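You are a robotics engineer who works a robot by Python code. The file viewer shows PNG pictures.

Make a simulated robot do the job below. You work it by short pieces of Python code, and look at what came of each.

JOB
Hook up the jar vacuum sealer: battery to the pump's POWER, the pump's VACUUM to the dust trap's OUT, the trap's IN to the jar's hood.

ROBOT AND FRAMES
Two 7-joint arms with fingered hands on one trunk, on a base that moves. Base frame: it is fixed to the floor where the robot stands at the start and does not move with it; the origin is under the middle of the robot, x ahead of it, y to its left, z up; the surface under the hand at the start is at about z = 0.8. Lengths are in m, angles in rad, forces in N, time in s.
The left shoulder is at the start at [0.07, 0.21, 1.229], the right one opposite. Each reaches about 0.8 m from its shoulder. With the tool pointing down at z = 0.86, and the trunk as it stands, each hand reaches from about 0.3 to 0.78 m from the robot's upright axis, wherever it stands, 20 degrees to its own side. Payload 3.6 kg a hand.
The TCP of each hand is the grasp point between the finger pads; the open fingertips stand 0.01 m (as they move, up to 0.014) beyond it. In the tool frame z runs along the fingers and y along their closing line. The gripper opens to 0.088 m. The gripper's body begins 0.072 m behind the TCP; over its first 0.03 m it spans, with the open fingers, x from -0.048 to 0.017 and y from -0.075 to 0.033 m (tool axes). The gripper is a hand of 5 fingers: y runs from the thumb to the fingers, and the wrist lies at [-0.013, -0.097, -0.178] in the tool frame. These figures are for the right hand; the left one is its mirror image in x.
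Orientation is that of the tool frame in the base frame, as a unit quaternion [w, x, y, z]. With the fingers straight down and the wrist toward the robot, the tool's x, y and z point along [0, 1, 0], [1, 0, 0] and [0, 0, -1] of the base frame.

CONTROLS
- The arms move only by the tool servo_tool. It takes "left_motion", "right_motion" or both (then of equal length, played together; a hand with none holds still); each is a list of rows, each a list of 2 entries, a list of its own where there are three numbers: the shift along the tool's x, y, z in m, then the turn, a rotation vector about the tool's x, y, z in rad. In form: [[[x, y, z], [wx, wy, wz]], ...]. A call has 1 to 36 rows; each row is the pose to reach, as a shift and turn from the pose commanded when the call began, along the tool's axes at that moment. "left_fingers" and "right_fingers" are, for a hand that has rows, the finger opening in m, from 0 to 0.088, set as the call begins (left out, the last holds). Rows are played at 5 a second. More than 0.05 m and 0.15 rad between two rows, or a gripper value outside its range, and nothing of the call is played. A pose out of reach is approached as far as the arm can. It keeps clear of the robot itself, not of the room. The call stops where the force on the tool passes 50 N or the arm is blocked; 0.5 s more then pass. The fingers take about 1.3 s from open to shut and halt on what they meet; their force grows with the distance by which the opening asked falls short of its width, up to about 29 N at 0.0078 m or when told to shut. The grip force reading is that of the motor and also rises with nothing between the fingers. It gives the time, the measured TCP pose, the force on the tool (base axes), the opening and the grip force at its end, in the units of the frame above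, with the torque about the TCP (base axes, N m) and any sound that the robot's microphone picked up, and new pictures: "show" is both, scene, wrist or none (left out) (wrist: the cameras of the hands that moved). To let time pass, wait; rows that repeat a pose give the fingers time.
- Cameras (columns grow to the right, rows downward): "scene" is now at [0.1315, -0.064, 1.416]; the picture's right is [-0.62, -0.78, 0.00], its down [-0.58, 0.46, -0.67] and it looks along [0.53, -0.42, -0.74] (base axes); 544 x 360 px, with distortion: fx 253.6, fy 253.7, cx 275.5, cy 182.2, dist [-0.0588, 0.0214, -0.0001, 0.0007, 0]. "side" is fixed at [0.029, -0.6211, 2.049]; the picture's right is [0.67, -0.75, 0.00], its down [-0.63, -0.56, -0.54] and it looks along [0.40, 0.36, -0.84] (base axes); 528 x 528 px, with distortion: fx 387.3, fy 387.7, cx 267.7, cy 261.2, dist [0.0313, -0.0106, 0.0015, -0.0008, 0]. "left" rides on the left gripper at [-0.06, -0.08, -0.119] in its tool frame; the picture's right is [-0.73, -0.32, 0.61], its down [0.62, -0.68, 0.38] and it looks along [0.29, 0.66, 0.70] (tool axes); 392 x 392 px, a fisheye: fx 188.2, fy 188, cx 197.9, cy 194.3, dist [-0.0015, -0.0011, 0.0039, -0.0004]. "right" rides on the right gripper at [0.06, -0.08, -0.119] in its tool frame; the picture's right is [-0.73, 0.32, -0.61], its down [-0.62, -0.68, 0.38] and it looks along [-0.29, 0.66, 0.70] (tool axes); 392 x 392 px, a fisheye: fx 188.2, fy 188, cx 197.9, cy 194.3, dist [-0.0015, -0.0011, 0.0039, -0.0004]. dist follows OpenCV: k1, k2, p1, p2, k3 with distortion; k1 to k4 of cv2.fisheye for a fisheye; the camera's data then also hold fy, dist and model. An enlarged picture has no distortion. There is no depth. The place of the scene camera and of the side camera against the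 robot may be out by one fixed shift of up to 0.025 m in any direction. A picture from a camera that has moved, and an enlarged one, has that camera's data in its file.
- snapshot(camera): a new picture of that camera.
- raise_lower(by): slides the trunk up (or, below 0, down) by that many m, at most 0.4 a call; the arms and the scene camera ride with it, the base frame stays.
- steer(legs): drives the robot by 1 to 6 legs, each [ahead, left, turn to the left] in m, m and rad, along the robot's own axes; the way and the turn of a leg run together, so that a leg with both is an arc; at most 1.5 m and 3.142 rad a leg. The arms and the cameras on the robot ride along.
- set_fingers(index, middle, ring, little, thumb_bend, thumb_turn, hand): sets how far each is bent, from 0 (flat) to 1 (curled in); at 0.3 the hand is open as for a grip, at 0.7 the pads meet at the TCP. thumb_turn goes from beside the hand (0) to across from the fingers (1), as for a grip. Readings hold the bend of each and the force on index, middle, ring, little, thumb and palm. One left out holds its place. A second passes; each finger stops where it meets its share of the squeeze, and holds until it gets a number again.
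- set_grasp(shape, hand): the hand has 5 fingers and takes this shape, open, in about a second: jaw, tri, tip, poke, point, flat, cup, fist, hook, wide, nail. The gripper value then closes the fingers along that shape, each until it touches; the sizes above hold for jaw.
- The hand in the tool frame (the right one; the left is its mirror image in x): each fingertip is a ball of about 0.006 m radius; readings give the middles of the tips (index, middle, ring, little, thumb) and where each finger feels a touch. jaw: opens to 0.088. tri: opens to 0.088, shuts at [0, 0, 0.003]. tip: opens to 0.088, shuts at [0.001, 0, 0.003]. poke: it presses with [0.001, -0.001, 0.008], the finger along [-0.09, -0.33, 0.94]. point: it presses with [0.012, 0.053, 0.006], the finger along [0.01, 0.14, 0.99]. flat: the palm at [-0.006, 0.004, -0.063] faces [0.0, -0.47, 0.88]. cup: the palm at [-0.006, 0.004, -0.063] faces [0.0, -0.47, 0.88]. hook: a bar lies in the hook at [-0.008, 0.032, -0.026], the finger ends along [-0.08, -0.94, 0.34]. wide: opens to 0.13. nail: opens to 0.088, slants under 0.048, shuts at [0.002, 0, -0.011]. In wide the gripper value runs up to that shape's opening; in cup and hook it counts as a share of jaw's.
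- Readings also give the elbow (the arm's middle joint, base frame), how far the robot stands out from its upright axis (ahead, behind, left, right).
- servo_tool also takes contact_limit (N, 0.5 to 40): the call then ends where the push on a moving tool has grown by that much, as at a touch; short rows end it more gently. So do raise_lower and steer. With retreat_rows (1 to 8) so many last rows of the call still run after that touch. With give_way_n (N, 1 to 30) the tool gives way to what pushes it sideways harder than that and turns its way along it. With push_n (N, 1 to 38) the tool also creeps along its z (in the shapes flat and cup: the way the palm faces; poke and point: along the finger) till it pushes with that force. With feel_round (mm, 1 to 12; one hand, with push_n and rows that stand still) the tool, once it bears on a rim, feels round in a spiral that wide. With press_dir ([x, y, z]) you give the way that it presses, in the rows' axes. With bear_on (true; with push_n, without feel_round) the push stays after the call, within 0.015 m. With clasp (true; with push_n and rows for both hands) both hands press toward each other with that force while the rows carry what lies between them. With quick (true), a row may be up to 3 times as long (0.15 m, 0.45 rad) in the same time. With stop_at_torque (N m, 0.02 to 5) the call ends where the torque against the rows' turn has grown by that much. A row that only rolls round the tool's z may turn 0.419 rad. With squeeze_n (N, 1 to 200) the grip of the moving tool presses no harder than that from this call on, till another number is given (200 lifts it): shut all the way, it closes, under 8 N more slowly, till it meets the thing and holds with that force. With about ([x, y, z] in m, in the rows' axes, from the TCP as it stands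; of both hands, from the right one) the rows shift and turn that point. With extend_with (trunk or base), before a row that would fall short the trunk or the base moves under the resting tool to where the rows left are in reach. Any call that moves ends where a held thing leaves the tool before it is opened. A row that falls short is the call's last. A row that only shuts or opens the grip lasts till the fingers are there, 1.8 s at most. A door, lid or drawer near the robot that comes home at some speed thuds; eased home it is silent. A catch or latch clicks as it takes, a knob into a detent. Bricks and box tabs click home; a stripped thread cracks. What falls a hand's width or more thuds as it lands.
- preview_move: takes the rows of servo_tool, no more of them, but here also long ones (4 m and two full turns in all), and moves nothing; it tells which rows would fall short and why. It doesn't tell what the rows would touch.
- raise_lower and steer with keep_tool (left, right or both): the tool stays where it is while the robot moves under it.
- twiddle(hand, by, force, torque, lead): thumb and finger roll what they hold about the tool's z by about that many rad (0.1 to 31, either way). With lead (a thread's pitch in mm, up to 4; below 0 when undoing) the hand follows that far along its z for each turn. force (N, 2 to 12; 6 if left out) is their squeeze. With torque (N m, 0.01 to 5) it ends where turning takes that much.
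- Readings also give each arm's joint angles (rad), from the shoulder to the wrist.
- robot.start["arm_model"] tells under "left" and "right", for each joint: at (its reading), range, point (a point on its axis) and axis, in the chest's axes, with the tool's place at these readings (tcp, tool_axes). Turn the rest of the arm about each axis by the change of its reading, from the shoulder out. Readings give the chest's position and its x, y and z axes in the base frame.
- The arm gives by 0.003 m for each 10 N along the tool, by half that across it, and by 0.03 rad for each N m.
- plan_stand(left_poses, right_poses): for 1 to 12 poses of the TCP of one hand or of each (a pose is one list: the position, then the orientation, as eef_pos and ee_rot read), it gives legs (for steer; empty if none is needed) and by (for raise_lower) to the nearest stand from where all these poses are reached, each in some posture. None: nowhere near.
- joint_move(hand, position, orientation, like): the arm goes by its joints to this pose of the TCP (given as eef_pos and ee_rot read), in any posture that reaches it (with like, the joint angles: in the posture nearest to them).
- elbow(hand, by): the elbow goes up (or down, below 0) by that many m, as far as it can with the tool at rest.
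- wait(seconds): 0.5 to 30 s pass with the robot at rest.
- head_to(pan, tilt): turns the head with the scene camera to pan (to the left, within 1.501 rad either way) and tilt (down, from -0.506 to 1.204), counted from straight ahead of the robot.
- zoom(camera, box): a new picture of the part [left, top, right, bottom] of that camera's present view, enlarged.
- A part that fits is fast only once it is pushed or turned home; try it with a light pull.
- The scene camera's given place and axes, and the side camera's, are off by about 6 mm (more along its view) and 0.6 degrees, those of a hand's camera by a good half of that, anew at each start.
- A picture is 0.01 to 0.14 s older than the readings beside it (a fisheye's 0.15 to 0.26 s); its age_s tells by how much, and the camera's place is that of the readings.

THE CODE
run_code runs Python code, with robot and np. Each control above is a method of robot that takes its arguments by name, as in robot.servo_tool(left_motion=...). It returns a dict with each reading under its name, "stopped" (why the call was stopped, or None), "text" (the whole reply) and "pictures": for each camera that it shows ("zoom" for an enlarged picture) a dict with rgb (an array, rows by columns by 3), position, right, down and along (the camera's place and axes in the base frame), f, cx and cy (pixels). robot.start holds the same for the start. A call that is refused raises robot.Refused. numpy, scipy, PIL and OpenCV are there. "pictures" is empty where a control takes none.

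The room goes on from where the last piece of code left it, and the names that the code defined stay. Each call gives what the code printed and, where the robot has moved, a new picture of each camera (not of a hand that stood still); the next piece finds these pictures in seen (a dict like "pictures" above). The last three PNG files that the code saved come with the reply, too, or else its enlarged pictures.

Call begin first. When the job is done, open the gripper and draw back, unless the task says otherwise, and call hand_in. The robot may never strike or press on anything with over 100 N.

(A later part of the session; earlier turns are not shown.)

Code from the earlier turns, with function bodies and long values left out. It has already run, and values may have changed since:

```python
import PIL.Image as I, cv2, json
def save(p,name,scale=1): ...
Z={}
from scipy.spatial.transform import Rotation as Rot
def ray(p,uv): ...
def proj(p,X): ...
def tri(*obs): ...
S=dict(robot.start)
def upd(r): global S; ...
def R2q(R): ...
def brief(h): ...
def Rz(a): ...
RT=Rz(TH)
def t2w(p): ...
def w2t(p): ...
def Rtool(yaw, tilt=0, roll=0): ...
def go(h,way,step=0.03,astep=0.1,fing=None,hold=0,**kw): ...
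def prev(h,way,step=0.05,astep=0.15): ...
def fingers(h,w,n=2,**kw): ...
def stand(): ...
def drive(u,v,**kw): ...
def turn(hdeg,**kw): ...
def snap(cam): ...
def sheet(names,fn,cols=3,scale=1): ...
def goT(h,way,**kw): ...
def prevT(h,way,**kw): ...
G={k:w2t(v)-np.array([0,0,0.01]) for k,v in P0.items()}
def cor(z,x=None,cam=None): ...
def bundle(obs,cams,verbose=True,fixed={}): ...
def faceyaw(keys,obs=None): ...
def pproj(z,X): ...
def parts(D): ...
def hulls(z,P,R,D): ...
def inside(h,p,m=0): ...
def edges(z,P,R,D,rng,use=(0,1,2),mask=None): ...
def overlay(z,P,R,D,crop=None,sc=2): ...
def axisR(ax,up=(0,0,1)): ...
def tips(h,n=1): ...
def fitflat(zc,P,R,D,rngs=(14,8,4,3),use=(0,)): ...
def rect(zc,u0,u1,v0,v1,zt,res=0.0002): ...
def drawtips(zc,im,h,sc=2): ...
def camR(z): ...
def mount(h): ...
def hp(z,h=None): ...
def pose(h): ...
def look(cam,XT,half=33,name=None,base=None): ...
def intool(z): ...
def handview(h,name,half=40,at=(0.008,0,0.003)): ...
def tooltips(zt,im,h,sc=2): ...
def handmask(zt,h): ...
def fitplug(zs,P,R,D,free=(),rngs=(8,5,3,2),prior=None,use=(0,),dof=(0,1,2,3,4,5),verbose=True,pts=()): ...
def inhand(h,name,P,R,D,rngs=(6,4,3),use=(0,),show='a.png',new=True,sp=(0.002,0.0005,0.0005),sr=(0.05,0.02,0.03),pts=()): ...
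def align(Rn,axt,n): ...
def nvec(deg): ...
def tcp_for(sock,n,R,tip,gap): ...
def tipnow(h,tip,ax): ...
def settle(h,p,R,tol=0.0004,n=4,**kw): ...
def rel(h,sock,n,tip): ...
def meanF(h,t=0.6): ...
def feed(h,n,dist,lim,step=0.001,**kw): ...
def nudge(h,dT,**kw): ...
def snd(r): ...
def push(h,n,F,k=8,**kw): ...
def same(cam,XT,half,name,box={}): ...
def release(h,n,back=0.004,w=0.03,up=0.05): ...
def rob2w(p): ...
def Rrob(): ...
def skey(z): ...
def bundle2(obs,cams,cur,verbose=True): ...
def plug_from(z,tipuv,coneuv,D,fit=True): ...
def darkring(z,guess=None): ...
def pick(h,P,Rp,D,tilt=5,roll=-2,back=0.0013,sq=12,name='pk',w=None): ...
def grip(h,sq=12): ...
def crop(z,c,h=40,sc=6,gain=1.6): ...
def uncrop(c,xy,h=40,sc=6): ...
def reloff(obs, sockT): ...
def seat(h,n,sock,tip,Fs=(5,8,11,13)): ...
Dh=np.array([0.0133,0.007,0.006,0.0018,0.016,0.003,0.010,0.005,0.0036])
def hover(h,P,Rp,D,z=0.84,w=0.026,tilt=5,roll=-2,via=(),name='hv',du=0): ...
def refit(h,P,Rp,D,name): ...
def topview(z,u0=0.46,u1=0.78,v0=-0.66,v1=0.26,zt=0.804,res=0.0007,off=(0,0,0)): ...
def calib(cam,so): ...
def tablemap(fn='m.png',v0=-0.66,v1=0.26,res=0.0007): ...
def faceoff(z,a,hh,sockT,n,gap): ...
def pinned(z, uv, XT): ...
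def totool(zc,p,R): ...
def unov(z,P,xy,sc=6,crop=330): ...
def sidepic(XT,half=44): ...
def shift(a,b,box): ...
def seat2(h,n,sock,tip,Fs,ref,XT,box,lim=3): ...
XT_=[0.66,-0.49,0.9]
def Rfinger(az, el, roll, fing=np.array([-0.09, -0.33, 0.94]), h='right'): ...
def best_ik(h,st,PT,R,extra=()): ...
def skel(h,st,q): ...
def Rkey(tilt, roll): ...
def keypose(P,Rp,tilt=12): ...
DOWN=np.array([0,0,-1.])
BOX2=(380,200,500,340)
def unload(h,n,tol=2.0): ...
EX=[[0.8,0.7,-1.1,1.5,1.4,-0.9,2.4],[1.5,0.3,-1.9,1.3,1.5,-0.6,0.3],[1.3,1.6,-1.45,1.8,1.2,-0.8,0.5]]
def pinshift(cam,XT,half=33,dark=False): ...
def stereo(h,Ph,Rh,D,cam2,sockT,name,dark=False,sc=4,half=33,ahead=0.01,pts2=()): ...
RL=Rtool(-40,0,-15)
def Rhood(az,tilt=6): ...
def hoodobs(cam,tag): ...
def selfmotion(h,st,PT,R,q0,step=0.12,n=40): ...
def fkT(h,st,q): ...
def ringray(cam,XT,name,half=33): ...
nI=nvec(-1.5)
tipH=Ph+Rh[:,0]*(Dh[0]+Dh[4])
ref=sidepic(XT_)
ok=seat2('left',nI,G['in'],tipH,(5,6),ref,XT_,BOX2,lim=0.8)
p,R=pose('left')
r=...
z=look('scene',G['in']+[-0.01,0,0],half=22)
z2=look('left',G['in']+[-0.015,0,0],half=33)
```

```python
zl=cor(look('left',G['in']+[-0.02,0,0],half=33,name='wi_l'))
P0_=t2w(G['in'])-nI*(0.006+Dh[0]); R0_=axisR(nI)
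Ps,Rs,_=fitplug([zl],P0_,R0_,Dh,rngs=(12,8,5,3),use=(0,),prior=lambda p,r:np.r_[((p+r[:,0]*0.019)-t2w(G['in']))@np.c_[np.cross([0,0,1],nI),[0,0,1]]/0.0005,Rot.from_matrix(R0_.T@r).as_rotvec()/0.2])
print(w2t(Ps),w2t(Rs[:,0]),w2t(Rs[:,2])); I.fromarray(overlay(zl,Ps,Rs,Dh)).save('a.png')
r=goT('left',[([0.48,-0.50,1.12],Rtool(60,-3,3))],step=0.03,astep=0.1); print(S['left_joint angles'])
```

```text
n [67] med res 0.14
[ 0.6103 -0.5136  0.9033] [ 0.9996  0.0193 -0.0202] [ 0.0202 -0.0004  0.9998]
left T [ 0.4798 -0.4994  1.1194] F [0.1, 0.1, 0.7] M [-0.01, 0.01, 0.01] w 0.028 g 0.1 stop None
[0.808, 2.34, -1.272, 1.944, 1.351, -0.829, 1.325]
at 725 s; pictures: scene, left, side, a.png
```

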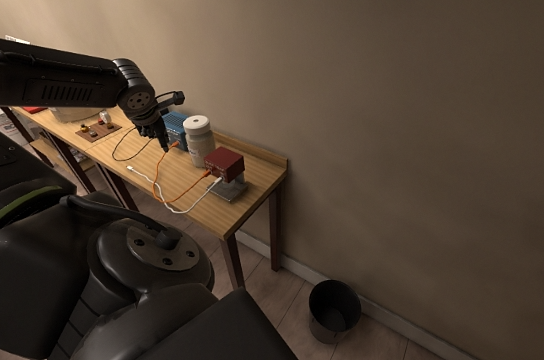

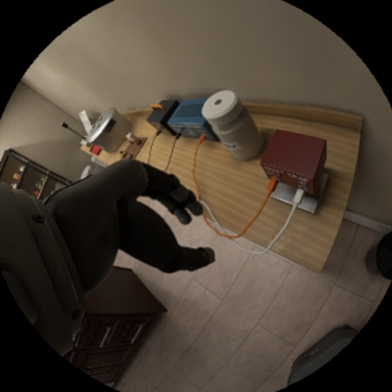

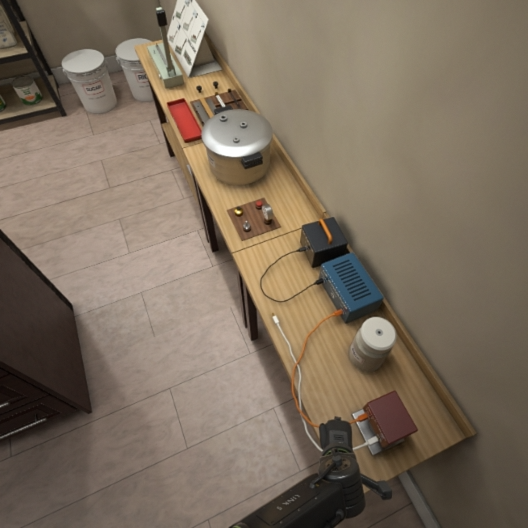

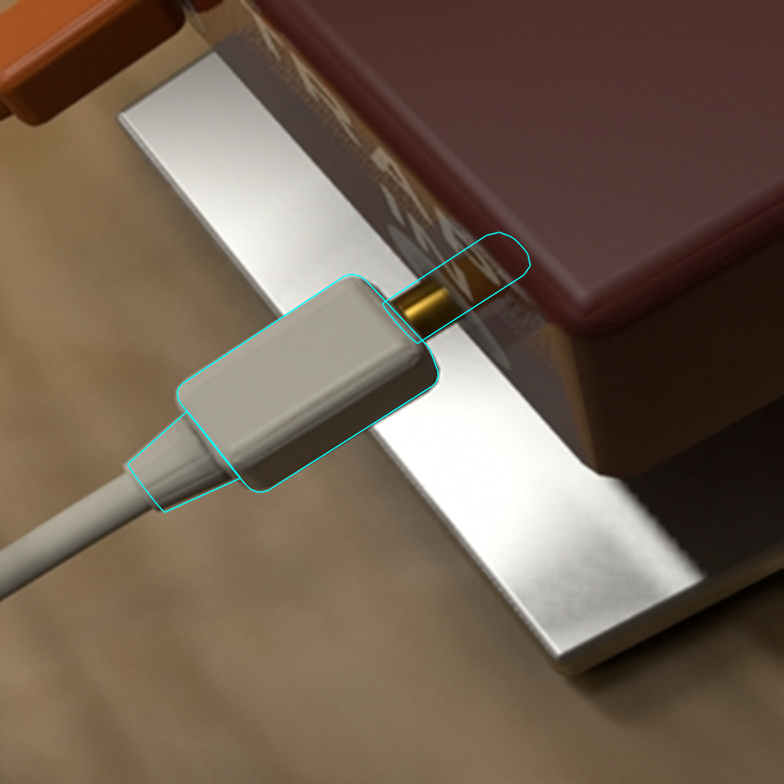

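```python
pp=rob2w([0.40,0.28,1.17]); Rpk=Rz(np.radians(-30))@Rrob()
r=prev('left',[(pp,Rpk)])
st=stand(); print(w2t(pp)); print(best_ik('left',st,w2t(pp),Rpk,EX))
print(best_ik('left',(0.08,-0.44,0,0),[0.652,-0.485,0.96],RL,EX))
print(best_ik('right',(0.08,-0.44,0,0),w2t(keypose(Ps,Rs)[0]),keypose(Ps,Rs)[1],[[1.0,1.3,-1.4,2.1,1.6,-0.65,2.4]]))
print(w2t(keypose(Ps,Rs)[0]),w2t(keypose(Ps,Rs)[1].T).round(2) if False else np.round(RT.T@keypose(Ps,Rs)[1],2))
print(S['right_joint angles'])
```

```text
every row is in reach
left fingertips at the last pose, as now bent (base frame): [[0.104, -1.08, 1.165], [0.117, -1.076, 1.165], [0.122, -1.046, 1.215], [0.131, -1.042, 1.22], [0.098, -1.036, 1.166]]
[ 0.5402 -0.9158  1.17  ]
(0.1881919483431096, array([ 1.9794,  1.5742, -1.6939,  2.3251,  1.6065, -1.1551,  0.2659]))
(0.7386564428569825, array([ 1.3779,  0.442 , -1.709 ,  1.6582,  0.6562, -0.6751,  0.9609]))
(0.6744352983402828, array([ 0.8441,  0.7927, -1.2486,  1.5245,  1.935 , -0.7393,  2.0058]))
[ 0.6079 -0.5152  0.9024] [[ 0.98 -0.02  0.19]
 [-0.19  0.    0.98]
 [-0.02 -1.   -0.  ]]
[1.894, 1.932, -1.536, 2.171, 1.511, -1.292, 0.248]
at 725 s; pictures: scene, side
```

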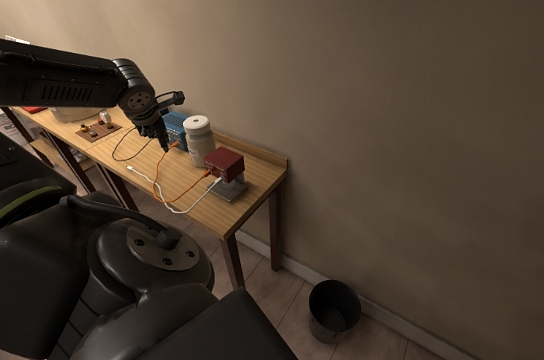

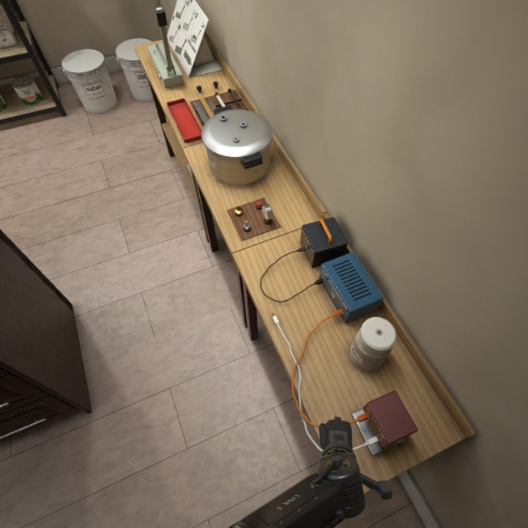

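```python
r=go('left',[(pp,Rpk)],step=0.03,astep=0.1); brief('left'); print(S['left_joint angles'])
turn(0); drive(0.08,-0.44)
upd(robot.head_to(pan=-0.1,tilt=0.8)); print(stand())
```

```text
left T [ 0.5418 -0.9143  1.1693] F [-0.6, -0.2, -0.2] M [-0.02, -0.01, 0.0] w 0.028 g 0.0 stop None
[0.703, 1.571, -0.408, 2.311, 1.618, -1.164, 0.255]
stand (np.float64(0.0713), np.float64(-1.0657), np.float64(-0.15), 0.042) None
stand (np.float64(0.0773), np.float64(-0.4367), np.float64(0.42), 0.044) None
(np.float64(0.0773), np.float64(-0.4367), np.float64(0.42), 0.042)
at 736 s; pictures: scene, right, left, side
```

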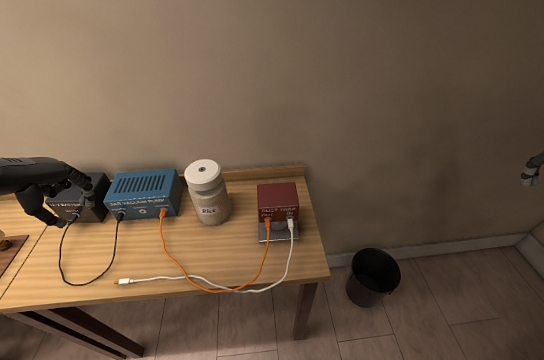

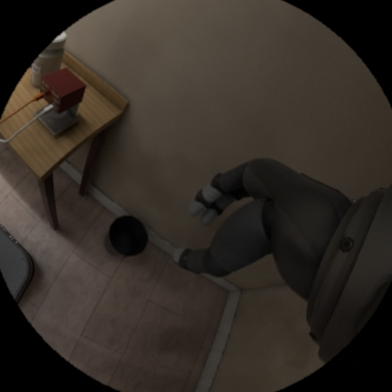

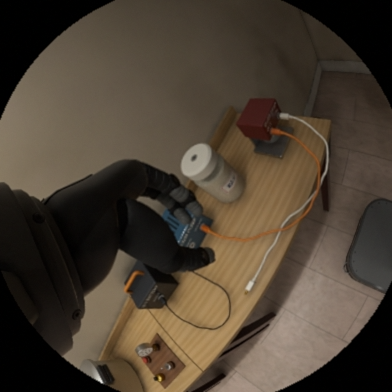

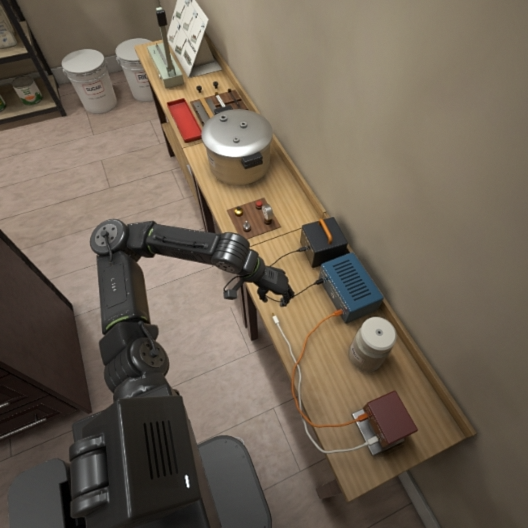

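```python
upd(robot.raise_lower(by=-0.04)); print(stand())
upd(robot.set_grasp(shape='poke',hand='left')); 
r=prevT('left',[([0.56,-0.35,1.13],RL),([0.652,-0.48,1.08],RL),([0.652,-0.48,0.955],RL)])
Rk=Rkey(18,78)
r=upd(robot.joint_move(hand='right',position=t2w([0.48,-0.69,1.08]).tolist(),orientation=list(map(float,R2q(Rk))),like=[1.0,1.3,-1.4,2.1,1.6,-0.65,2.4])); brief('right'); print(S['right_joint angles'])
pk,Rgk=keypose(Ps,Rs)
r=prev('right',[(pk-Rgk[:,2]*0.07+[0,0,0.08],Rgk),(pk-Rgk[:,2]*0.05,Rgk),(pk,Rgk),(pk+nI*0.01,Rgk)])
```

```text
(np.float64(0.0773), np.float64(-0.4367), np.float64(0.42), 0.002)
every row is in reach
left fingertips at the last pose, as now bent (base frame): [[0.388, -0.713, 0.952], [0.39, -0.696, 0.988], [0.401, -0.686, 0.993], [0.41, -0.679, 0.998], [0.376, -0.708, 0.985]]
right T [ 0.4795 -0.6893  1.0818] F [1.1, 0.6, -0.3] M [-0.01, 0.0, 0.02] w 0.029 g 0.0 stop None
[1.318, 1.674, -1.426, 2.208, 2.054, -0.923, 2.19]
every row is in reach
right fingertips at the last pose, as now bent (base frame): [[0.35, -0.73, 0.88], [0.339, -0.722, 0.88], [0.298, -0.755, 0.907], [0.287, -0.753, 0.909], [0.345, -0.727, 0.923]]
at 742 s; pictures: scene, right, left, side
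```

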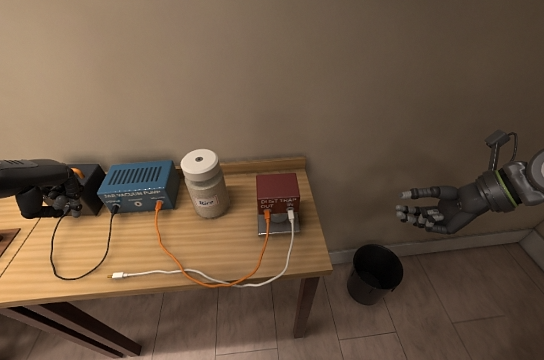

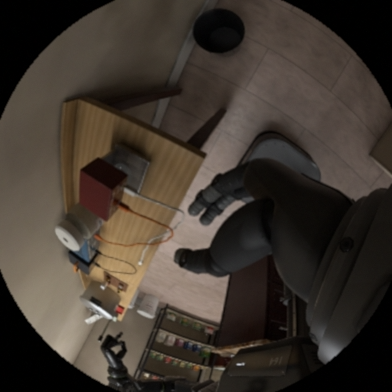

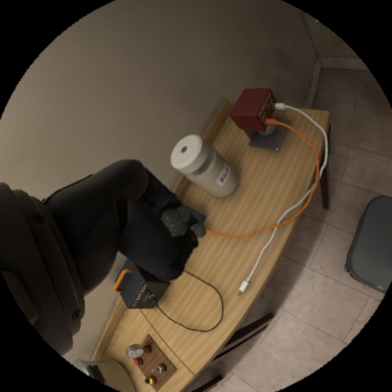

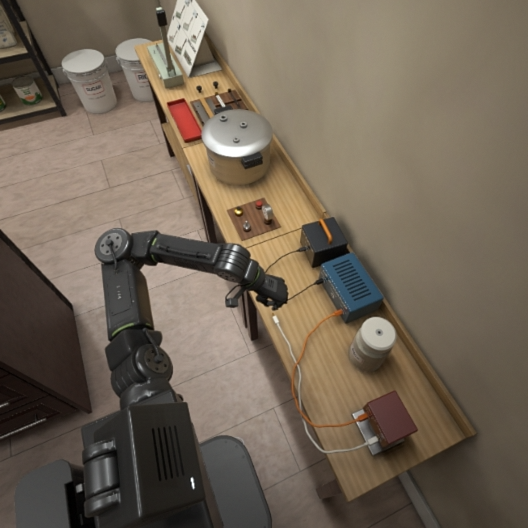

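```python
r=go('right',[(pk-Rgk[:,2]*0.09+[0,0,0.06],Rgk)],step=0.02,astep=0.08,fing=0.03); brief('right')
r=go('right',[(pk-Rgk[:,2]*0.05,Rgk)],step=0.008,contact_limit=3); brief('right'); print(S['right_joint angles'])
r=goT('left',[([0.56,-0.35,1.13],RL),([0.652,-0.48,1.06],RL)],step=0.025,astep=0.1); print(S['left_joint angles'])
upd(robot.wait(seconds=0.6))
zr=cor(look('right',w2t(Ps),half=33,name='wk_r')); zl=cor(look('left',w2t(Ps),half=33,name='wk_l'))
Ps2,Rs2,_=fitplug([zr,zl],Ps,Rs,Dh,rngs=(14,10,6,4,3),use=(0,),prior=lambda p,r:np.r_[(p-Ps)/0.004,Rot.from_matrix(Rs.T@r).as_rotvec()/0.05])
print(w2t(Ps2),w2t(Rs2[:,0]),w2t(Rs2[:,2])); sheet([drawtips(zr,overlay(zr,Ps2,Rs2,Dh),'right'),overlay(zl,Ps2,Rs2,Dh)],'a.png')
```

```text
right T [ 0.5922 -0.6018  0.9615] F [-0.2, 0.2, -0.3] M [0.01, -0.01, -0.01] w 0.029 g 0.0 stop None
right T [ 0.5981 -0.5665  0.9033] F [0.7, -0.8, -0.6] M [-0.01, 0.02, 0.0] w 0.029 g 0.2 stop None
[0.99, 0.925, -1.504, 1.497, 2.281, -0.686, 1.721]
left T [ 0.6525 -0.4803  1.0608] F [0.0, 0.0, 0.0] M [-0.03, -0.03, -0.01] w 0.0 g 0.0 stop None
[1.126, 0.391, -1.108, 1.735, 0.757, -1.084, 0.52]
n [84, 53] med res 0.34
[ 0.6116 -0.5136  0.9015] [ 0.9999 -0.012   0.0033] [-0.0034 -0.0062  1.    ]
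at 753 s; pictures: scene, right, left, side, a.png
```

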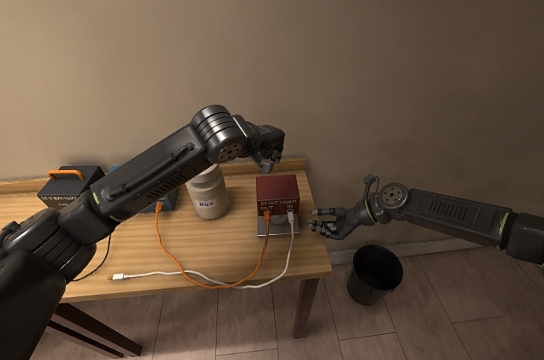

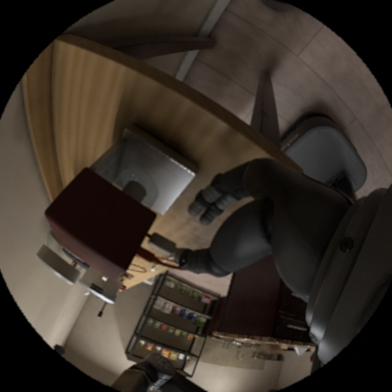

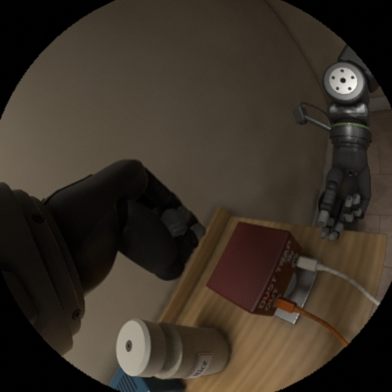

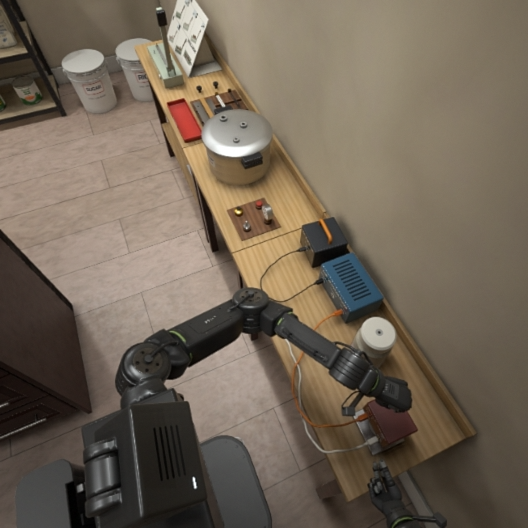

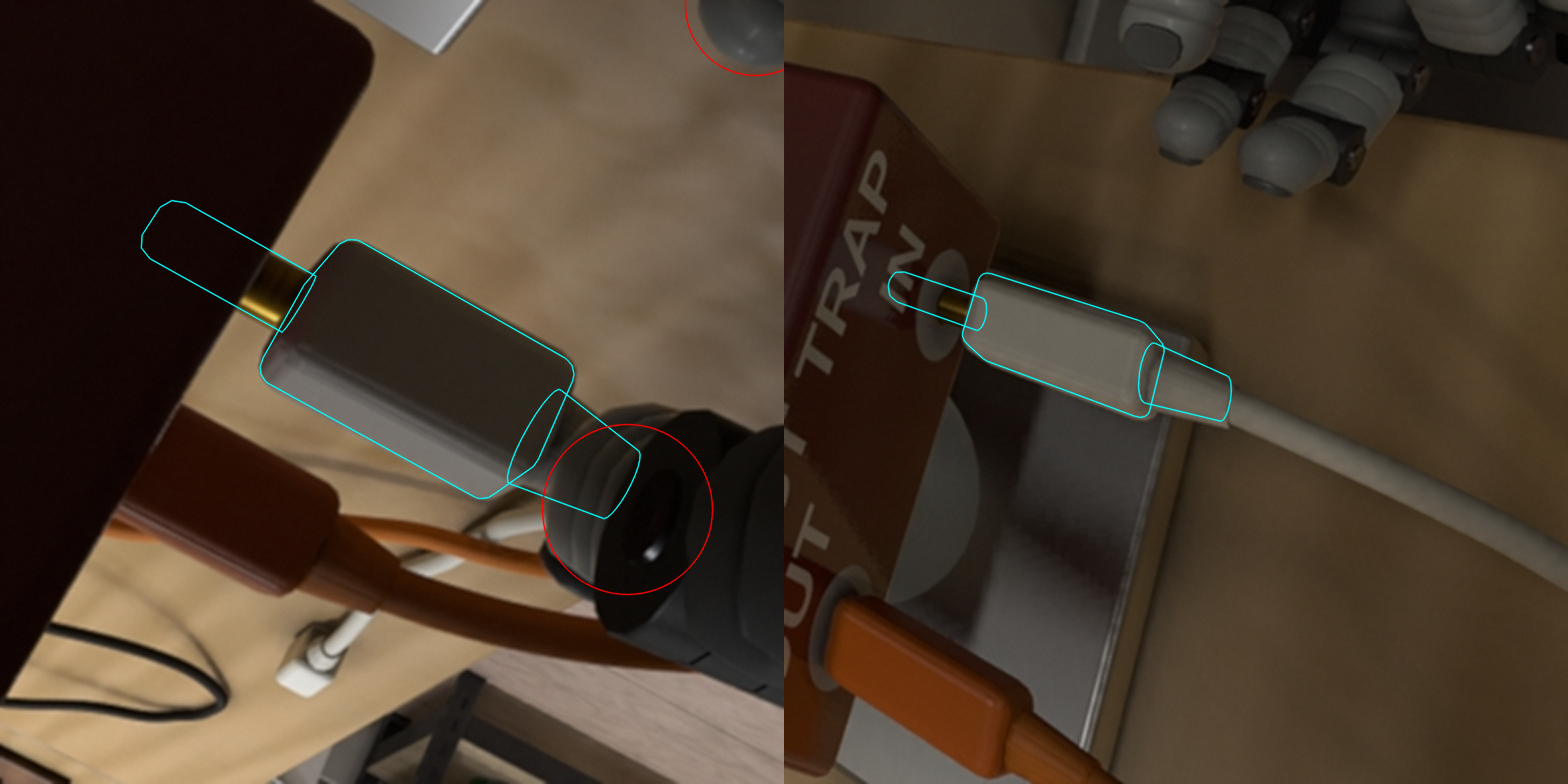

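```python
Ps,Rs=Ps2,Rs2; pk,Rgk=keypose(Ps,Rs)
r=goT('left',[([0.652,-0.48,0.975],RL)],step=0.008,contact_limit=3); assert not r['stopped']
ref3=sidepic(XT_)
r=feed('left',DOWN,0.025,2.5); brief('left'); print(S['left_finger forces'])
r=go('right',[(pk-Rgk[:,2]*0.012,Rgk)],step=0.004,contact_limit=2.5); brief('right')
r=go('right',[(pk,Rgk)],step=0.002,contact_limit=2.5); brief('right'); print(settle('right',pk,Rgk,tol=0.0008,n=2,contact_limit=2.5))
Pt,Rt=refit('right',Ps,Rs,Dh,'wk_r2'); print(S['right_fingertips'],S['right_finger forces'])
ref3b=sidepic(XT_); save(ref3b,'b.png')
```

```text
left T [ 0.6498 -0.4792  0.9755] F [0.3, 0.0, 0.0] M [-0.02, 0.0, 0.02] w 0.0 g 0.1 stop None
left T [ 0.6507 -0.4806  0.9597] F [-0.4, 0.2, 0.0] M [0.0, 0.02, -0.02] w 0.0 g 0.0 stop stopped in row 18 (left hand): the force on the tool changed by as much as was asked; the commanded pose now lies on the row's line, as far along as the tool got
[0.1, 0.0, 0.1, 0.0, 0.1, 0.1]
right T [ 0.6054 -0.5266  0.9009] F [-0.6, -0.9, 0.7] M [0.03, 0.03, -0.04] w 0.029 g 0.1 stop None
right T [ 0.6092 -0.5144  0.9008] F [0.8, -0.2, 0.7] M [0.0, -0.03, -0.02] w 0.029 g 0.0 stop None
[ 0.0017 -0.0003 -0.    ]
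n [93] med res 0.11
plug in tool [-0.0002 -0.001   0.0013] [ 0.9748 -0.0008  0.2229]
[[0.0072, 0.0213, 0.0042], [-0.0072, 0.0212, 0.0041], [-0.0207, -0.0057, -0.0467], [-0.0308, -0.0068, -0.0525], [0.0007, -0.0225, 0.0024]] [0.0, 0.0, 0.0, 0.0, 0.0, 0.1]
at 768 s; pictures: scene, right, left, side, a.png, b.png
```

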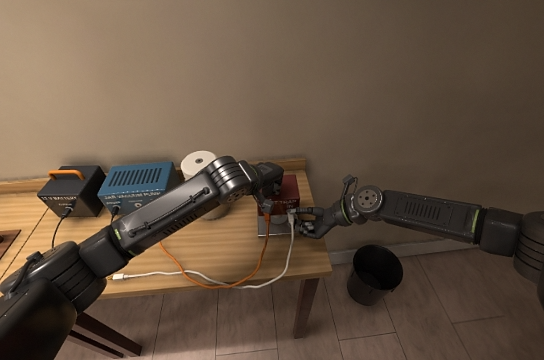

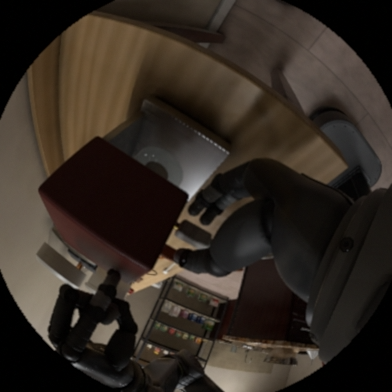

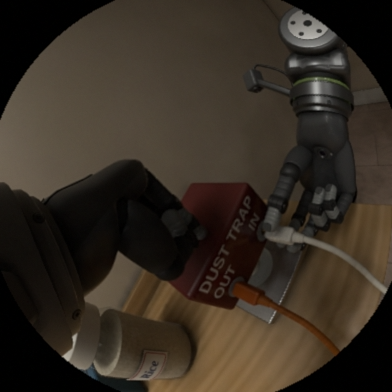

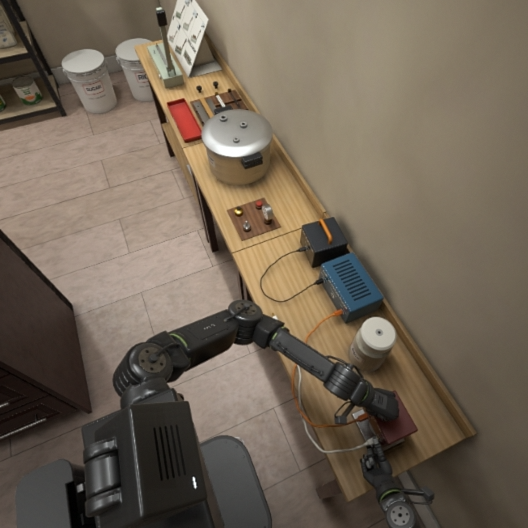

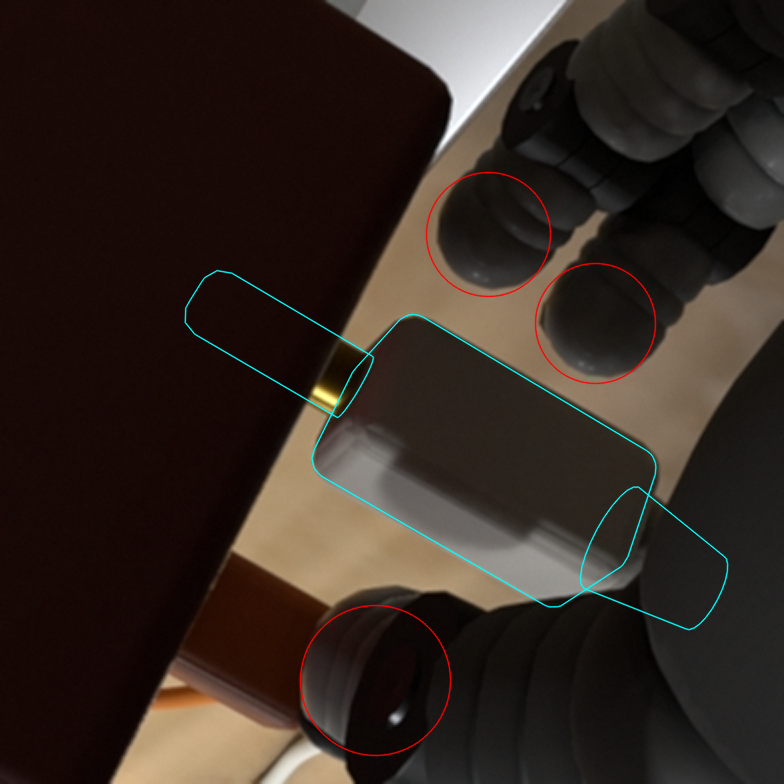

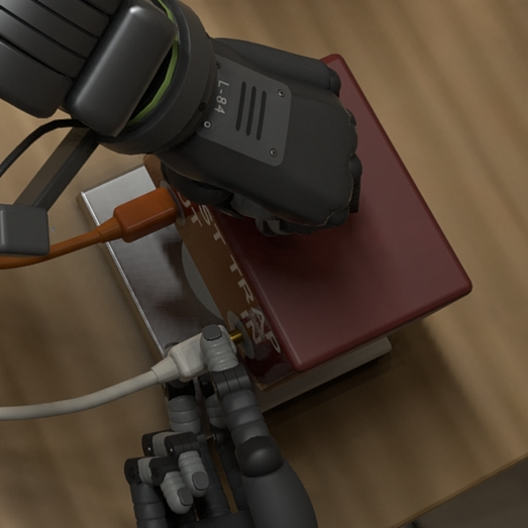

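```python
nudge('right',[-0.0021,-0.0008,0]); 
Pt,Rt=refit('right',Ps,Rs,Dh,'wk_r3')
r=push('left',DOWN,18,k=12,bear_on=True); print(r['stopped'],meanF('left')); brief('left')
grip('right',14); print('right F',meanF('right'),'left F',w2t(S['left_force']))
p,R=pose('right'); tipK=R.T@(Ps+Rs[:,0]*(Dh[0]+Dh[4])-p); sockI=w2t(Ps+Rs[:,0]*(Dh[0]+0.0055))
print(rel('right',sockI,nI,tipK)); ref3b=sidepic(XT_); print(shift(ref3,ref3b,BOX2))
```

```text
n [78] med res 0.23
plug in tool [ 0.0033 -0.001   0.0037] [ 0.9542 -0.0007  0.2991]
None [-1.5  2.7 19.3]
left T [ 0.6488 -0.4806  0.9594] F [0.4, 2.5, 18.6] M [-0.1, 0.04, 0.01] w 0.0 g 0.1 stop None
right T [ 0.607  -0.5161  0.9005] F [-3.3, 1.6, -0.4] M [0.02, -0.02, 0.0] w 0.0054 g 14.2 stop None
[8.0, 6.7, 0.0, 0.0, 15.1, 0.1] [[0.0077, 0.0076, 0.0035], [-0.0071, 0.0093, 0.0044], [-0.0212, -0.0042, -0.0551], [-0.0311, -0.0046, -0.0601], [0.0003, -0.0123, 0.0025]]
right F [-3.1  0.5  0. ] left F [-0.6273  3.2383 17.9   ]
[10.5  0.1  0. ]
[ 0.  -0.1]
at 778 s; pictures: scene, right, side, a.png
```

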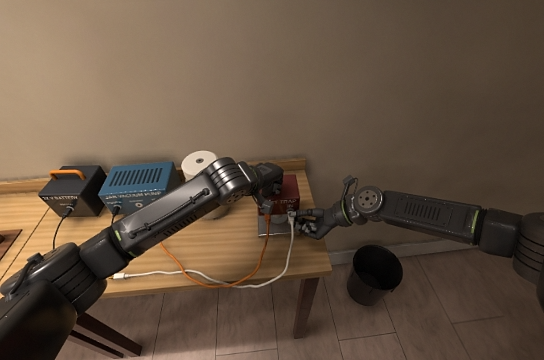

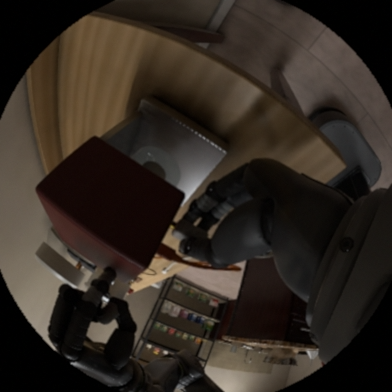

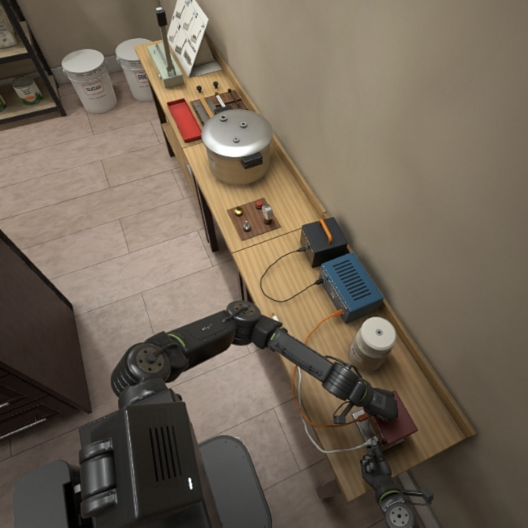

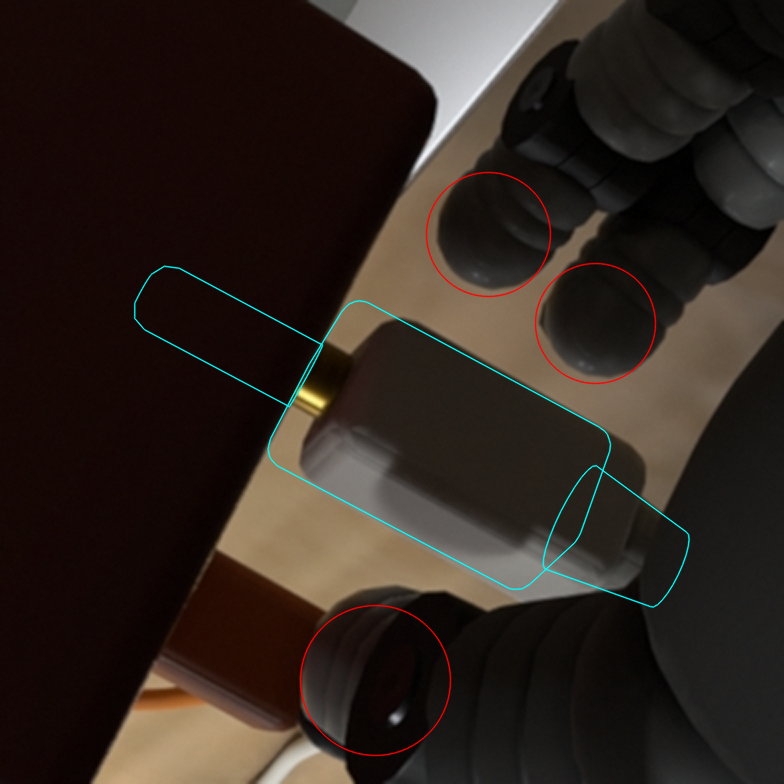

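```python
ok=seat2('right',nI,sockI,tipK,(7,10,12,14,16,17.5),ref3b,XT_,BOX2); print(ok)
brief('left')
z=look('left',G['in']+[-0.01,0,0],half=28); z2=look('scene',G['in']+[-0.01,0,0],half=18); sheet([np.clip(z['rgb']*1.5,0,255).astype(np.uint8),z2['rgb']],'a.png',scale=1.5)
```

```text
7 None [12.7  1.1 -1.1] [] [-7.3  1.3 -0.1] [7.9, 6.8, 0.0, 0.0, 15.4, 0.1] [0.0, 0.0, 0.06] shift [ 0.  -0.1]
10 None [13.   0.4 -1. ] [] [-9.   1.3  0.6] [8.3, 6.5, 0.0, 0.0, 15.6, 0.0] [-0.01, -0.01, 0.03] shift [-0.1 -0. ]
12 None [14.3  0.6 -1.8] [] [-12.    1.1   0.9] [8.5, 6.4, 0.0, 0.0, 16.3, 0.1] [0.02, -0.01, 0.01] shift [ 0.  -0.1]
14 None [18.4  0.3  0.6] ['heard: snap'] [-13.8   1.4   1.8] [8.6, 6.2, 0.0, 0.1, 16.7, 0.1] [-0.02, -0.02, 0.08] shift [ 0.  -0.1]
True
left T [ 0.6513 -0.4803  0.9582] F [4.8, -3.7, 16.8] M [-0.07, 0.06, 0.02] w 0.0 g 0.2 stop None
at 789 s; pictures: scene, right, side, a.png
```

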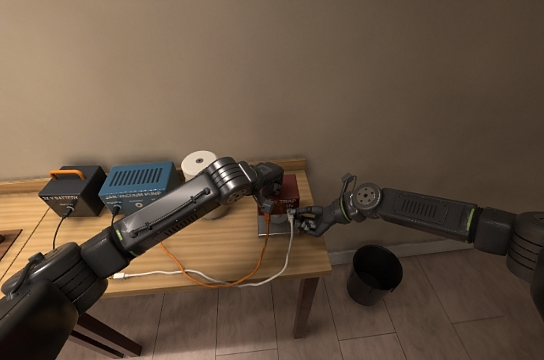

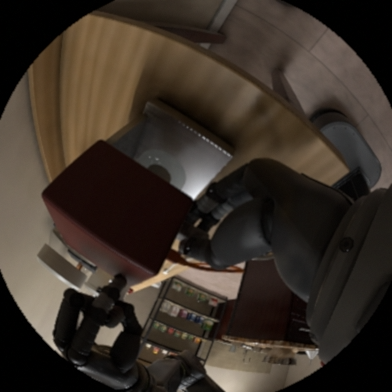

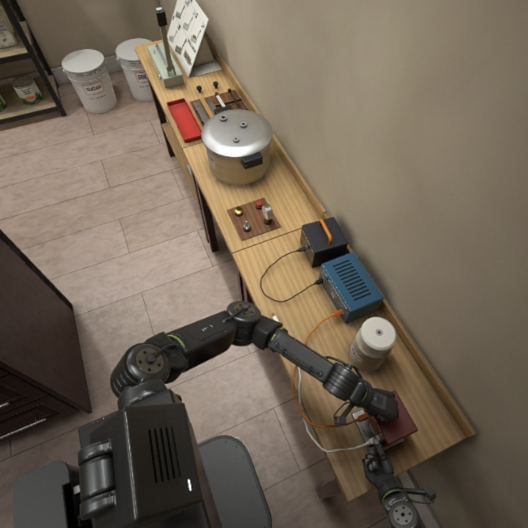

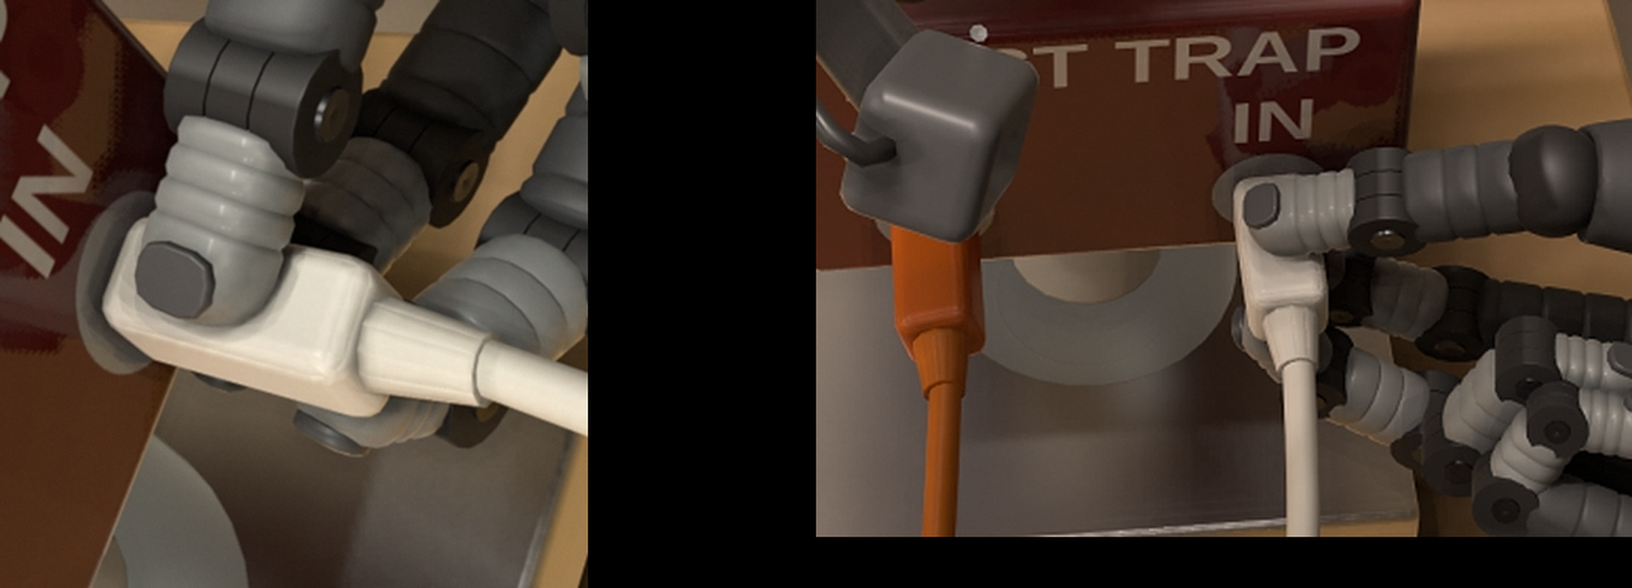

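```python
unload('right',nI,tol=2.5)
fingers('right',0.032,n=6); print('open',meanF('right'),S['right_finger forces'])
p,R=pose('right'); r=go('right',[(p-R[:,2]*0.02-nI*0.002,R),(p-R[:,2]*0.06-nI*0.005,R)],step=0.006,contact_limit=4); brief('right')
p,R=pose('left'); r=go('left',[(p+[0,0,0.012],R)],step=0.003); r=go('left',[(p+[0,0,0.10],R)],step=0.015); brief('left')
upd(robot.wait(seconds=0.6))
z=look('right',G['in']+[-0.01,0,0],half=33); z2=look('left',G['in']+[-0.01,0.03,0],half=33); sheet([np.clip(z['rgb']*1.8,0,255).astype(np.uint8),np.clip(z2['rgb']*1.5,0,255).astype(np.uint8)],'a.png',scale=1.5); print(shift(ref3,sidepic(XT_),BOX2))
```

```text
unloaded [-0.2  2.7  1.4]
open [0.1 0.2 0.1] [0.1, 0.0, 0.0, 0.0, 0.0, 0.0]
right T [ 0.5922 -0.5754  0.9004] F [0.3, 0.0, 0.1] M [0.01, 0.01, -0.03] w 0.0325 g 0.1 stop None
left T [ 0.6511 -0.4824  1.0582] F [-0.5, 0.4, -0.4] M [0.0, -0.03, 0.04] w 0.0 g 0.2 stop None
[ 0. -0.]
at 803 s; pictures: scene, right, left, side, a.png
```

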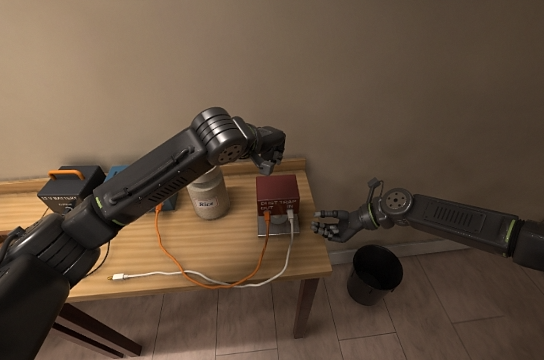

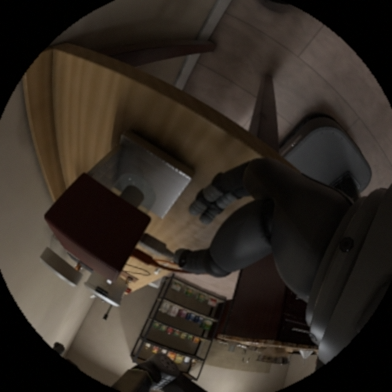

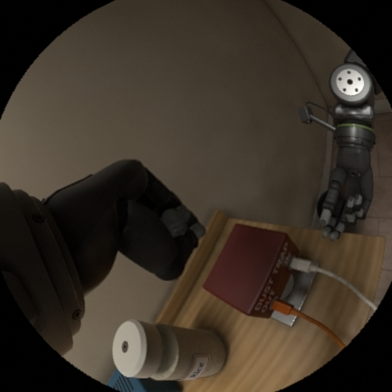

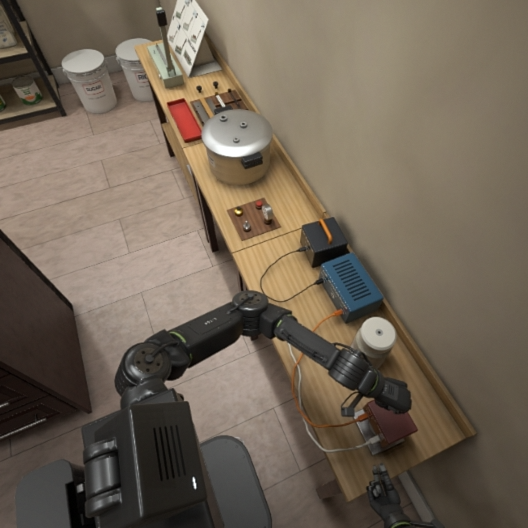

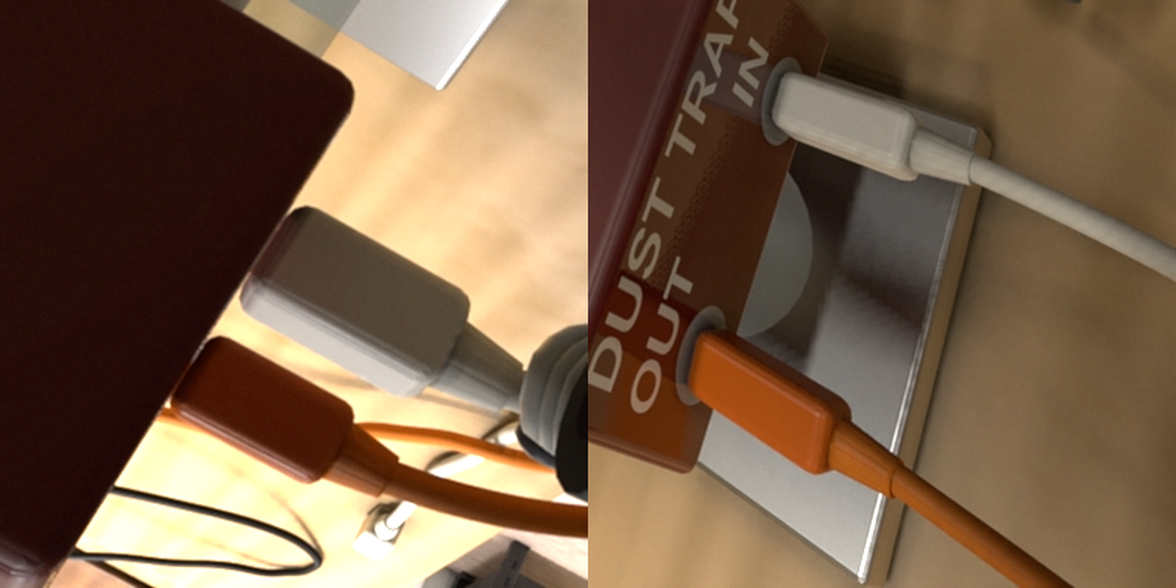

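```python
HO=[]
def hoodray(cam,name,half=33):
    z=look(cam,G['hood'],half=half,name=name); zc=cor(z); r=darkring(z,proj(zc,t2w(G['hood'])))
    if r is None: print(name,'no ring'); return None
    o,d=ray(zc,r['uv']); X=t2w(G['hood']); e=X-(o+d*((X-o)@d)); print(name,r['uv'].round(1),'miss',w2t(-e).round(4)); HO.append((zc,r['uv'])); return (zc,r['uv'])
hoodray('left','hd_a')
p,R=pose('right'); r=go('right',[(p-R[:,2]*0.04+t2w([-0.05,0,0.08]),R),(t2w([0.46,-0.70,1.12]),R)],step=0.025); brief('right')
r=goT('left',[([0.60,-0.42,1.13],RL),([0.58,-0.22,1.15],RL)],step=0.025); upd(robot.wait(seconds=0.6)); hoodray('left','hd_b')
r=goT('left',[([0.50,0.02,1.17],Rtool(-40,0,-5))],step=0.025); upd(robot.wait(seconds=0.6)); hoodray('left','hd_c'); hoodray('side','hd_d',half=44)
print(S['left_joint angles'],S['right_joint angles'])
X_,res_=tri(*HO); print(w2t(X_),res_)
sheet(['hd_a','hd_b','hd_c','hd_d'],'a.png',cols=4)
tablemap()
```

```text
hd_a [328.8 203.7] miss [-0.0085  0.0067 -0.0035]
right T [ 0.4593 -0.7003  1.1196] F [0.1, 0.2, -0.2] M [-0.02, 0.02, 0.02] w 0.0325 g 0.1 stop None
left T [ 0.5794 -0.2191  1.1496] F [-0.2, -0.3, 0.3] M [-0.02, 0.0, -0.02] w 0.0 g 0.0 stop None
hd_b [175.6 194.8] miss [0.0003 0.     0.0004]
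left T [0.4986 0.0207 1.1695] F [0.4, 0.3, 0.1] M [0.02, -0.01, 0.03] w 0.0 g 0.1 stop None
hd_c [181.4 232.7] miss [-0.0012  0.0037 -0.0054]
hd_d [269.3 250.7] miss [0.0001 0.0003 0.0001]
[0.949, 1.735, -0.733, 1.71, 2.164, -1.197, -0.716] [1.168, 1.751, -1.295, 2.131, 2.457, -0.993, 1.854]
[ 0.7475 -0.2787  0.9932] [0.0068, 0.0049, 0.0027, 0.0044]
at 814 s; pictures: scene, right, left, side, m.png
```

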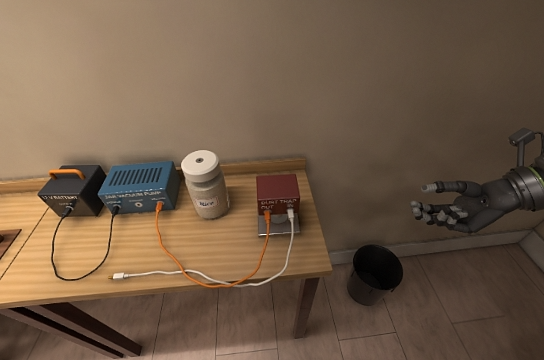

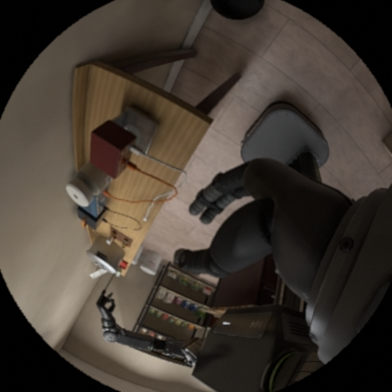

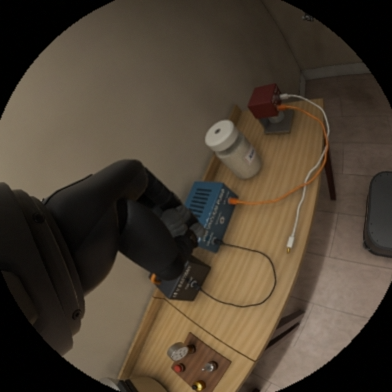

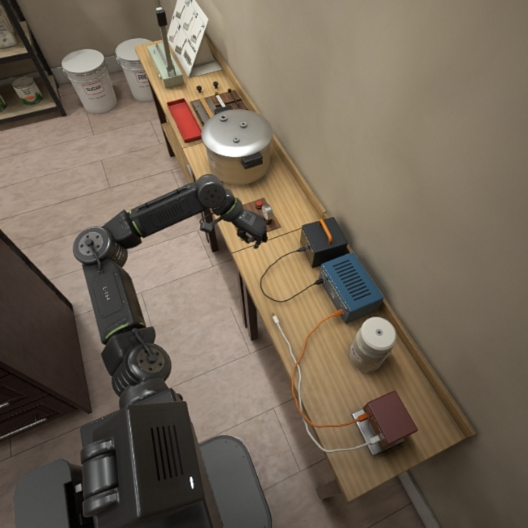

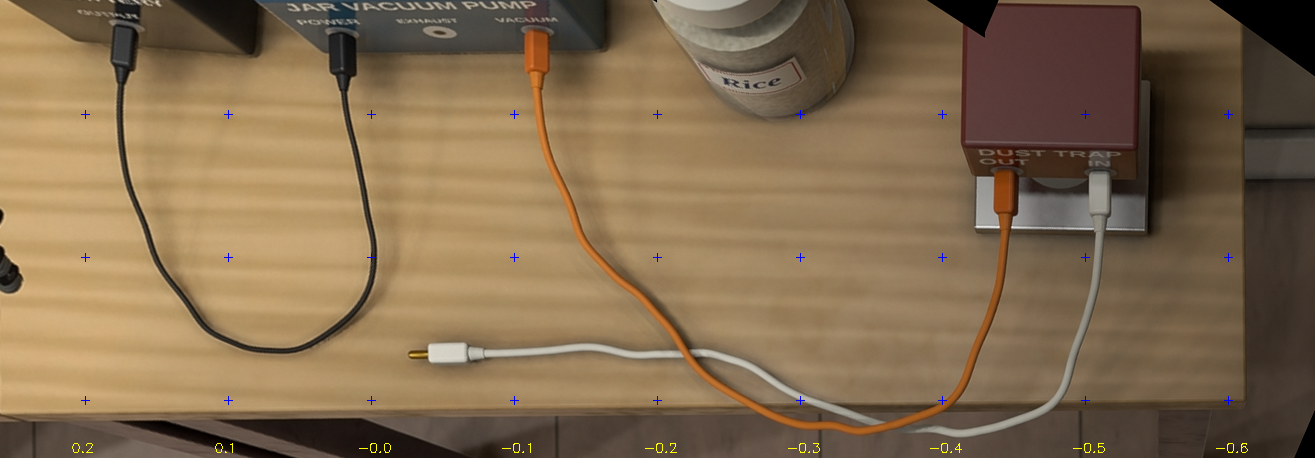

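```python
ims=[]
for nme,(zc,uv) in zip(['hd_a','hd_b','hd_c','hd_d'],HO):
    im=np.asarray(Z[nme]['rgb']).astype(np.uint8).copy(); cv2.drawMarker(im,tuple(int(round(x)) for x in uv),(255,0,0),0,12,1); cv2.drawMarker(im,tuple(int(round(x)) for x in proj(zc,t2w(G['hood']))),(0,255,0),0,12,1); ims.append(im)
sheet(ims,'a.png',cols=4)
z=look('scene',[0.5,-0.3,0.81],half=50); z2=look('left',[0.5,-0.3,0.81],half=50); sheet([z['rgb'],z2['rgb']],'b.png',scale=1.6)
```

```text
at 814 s; pictures: b.png
```

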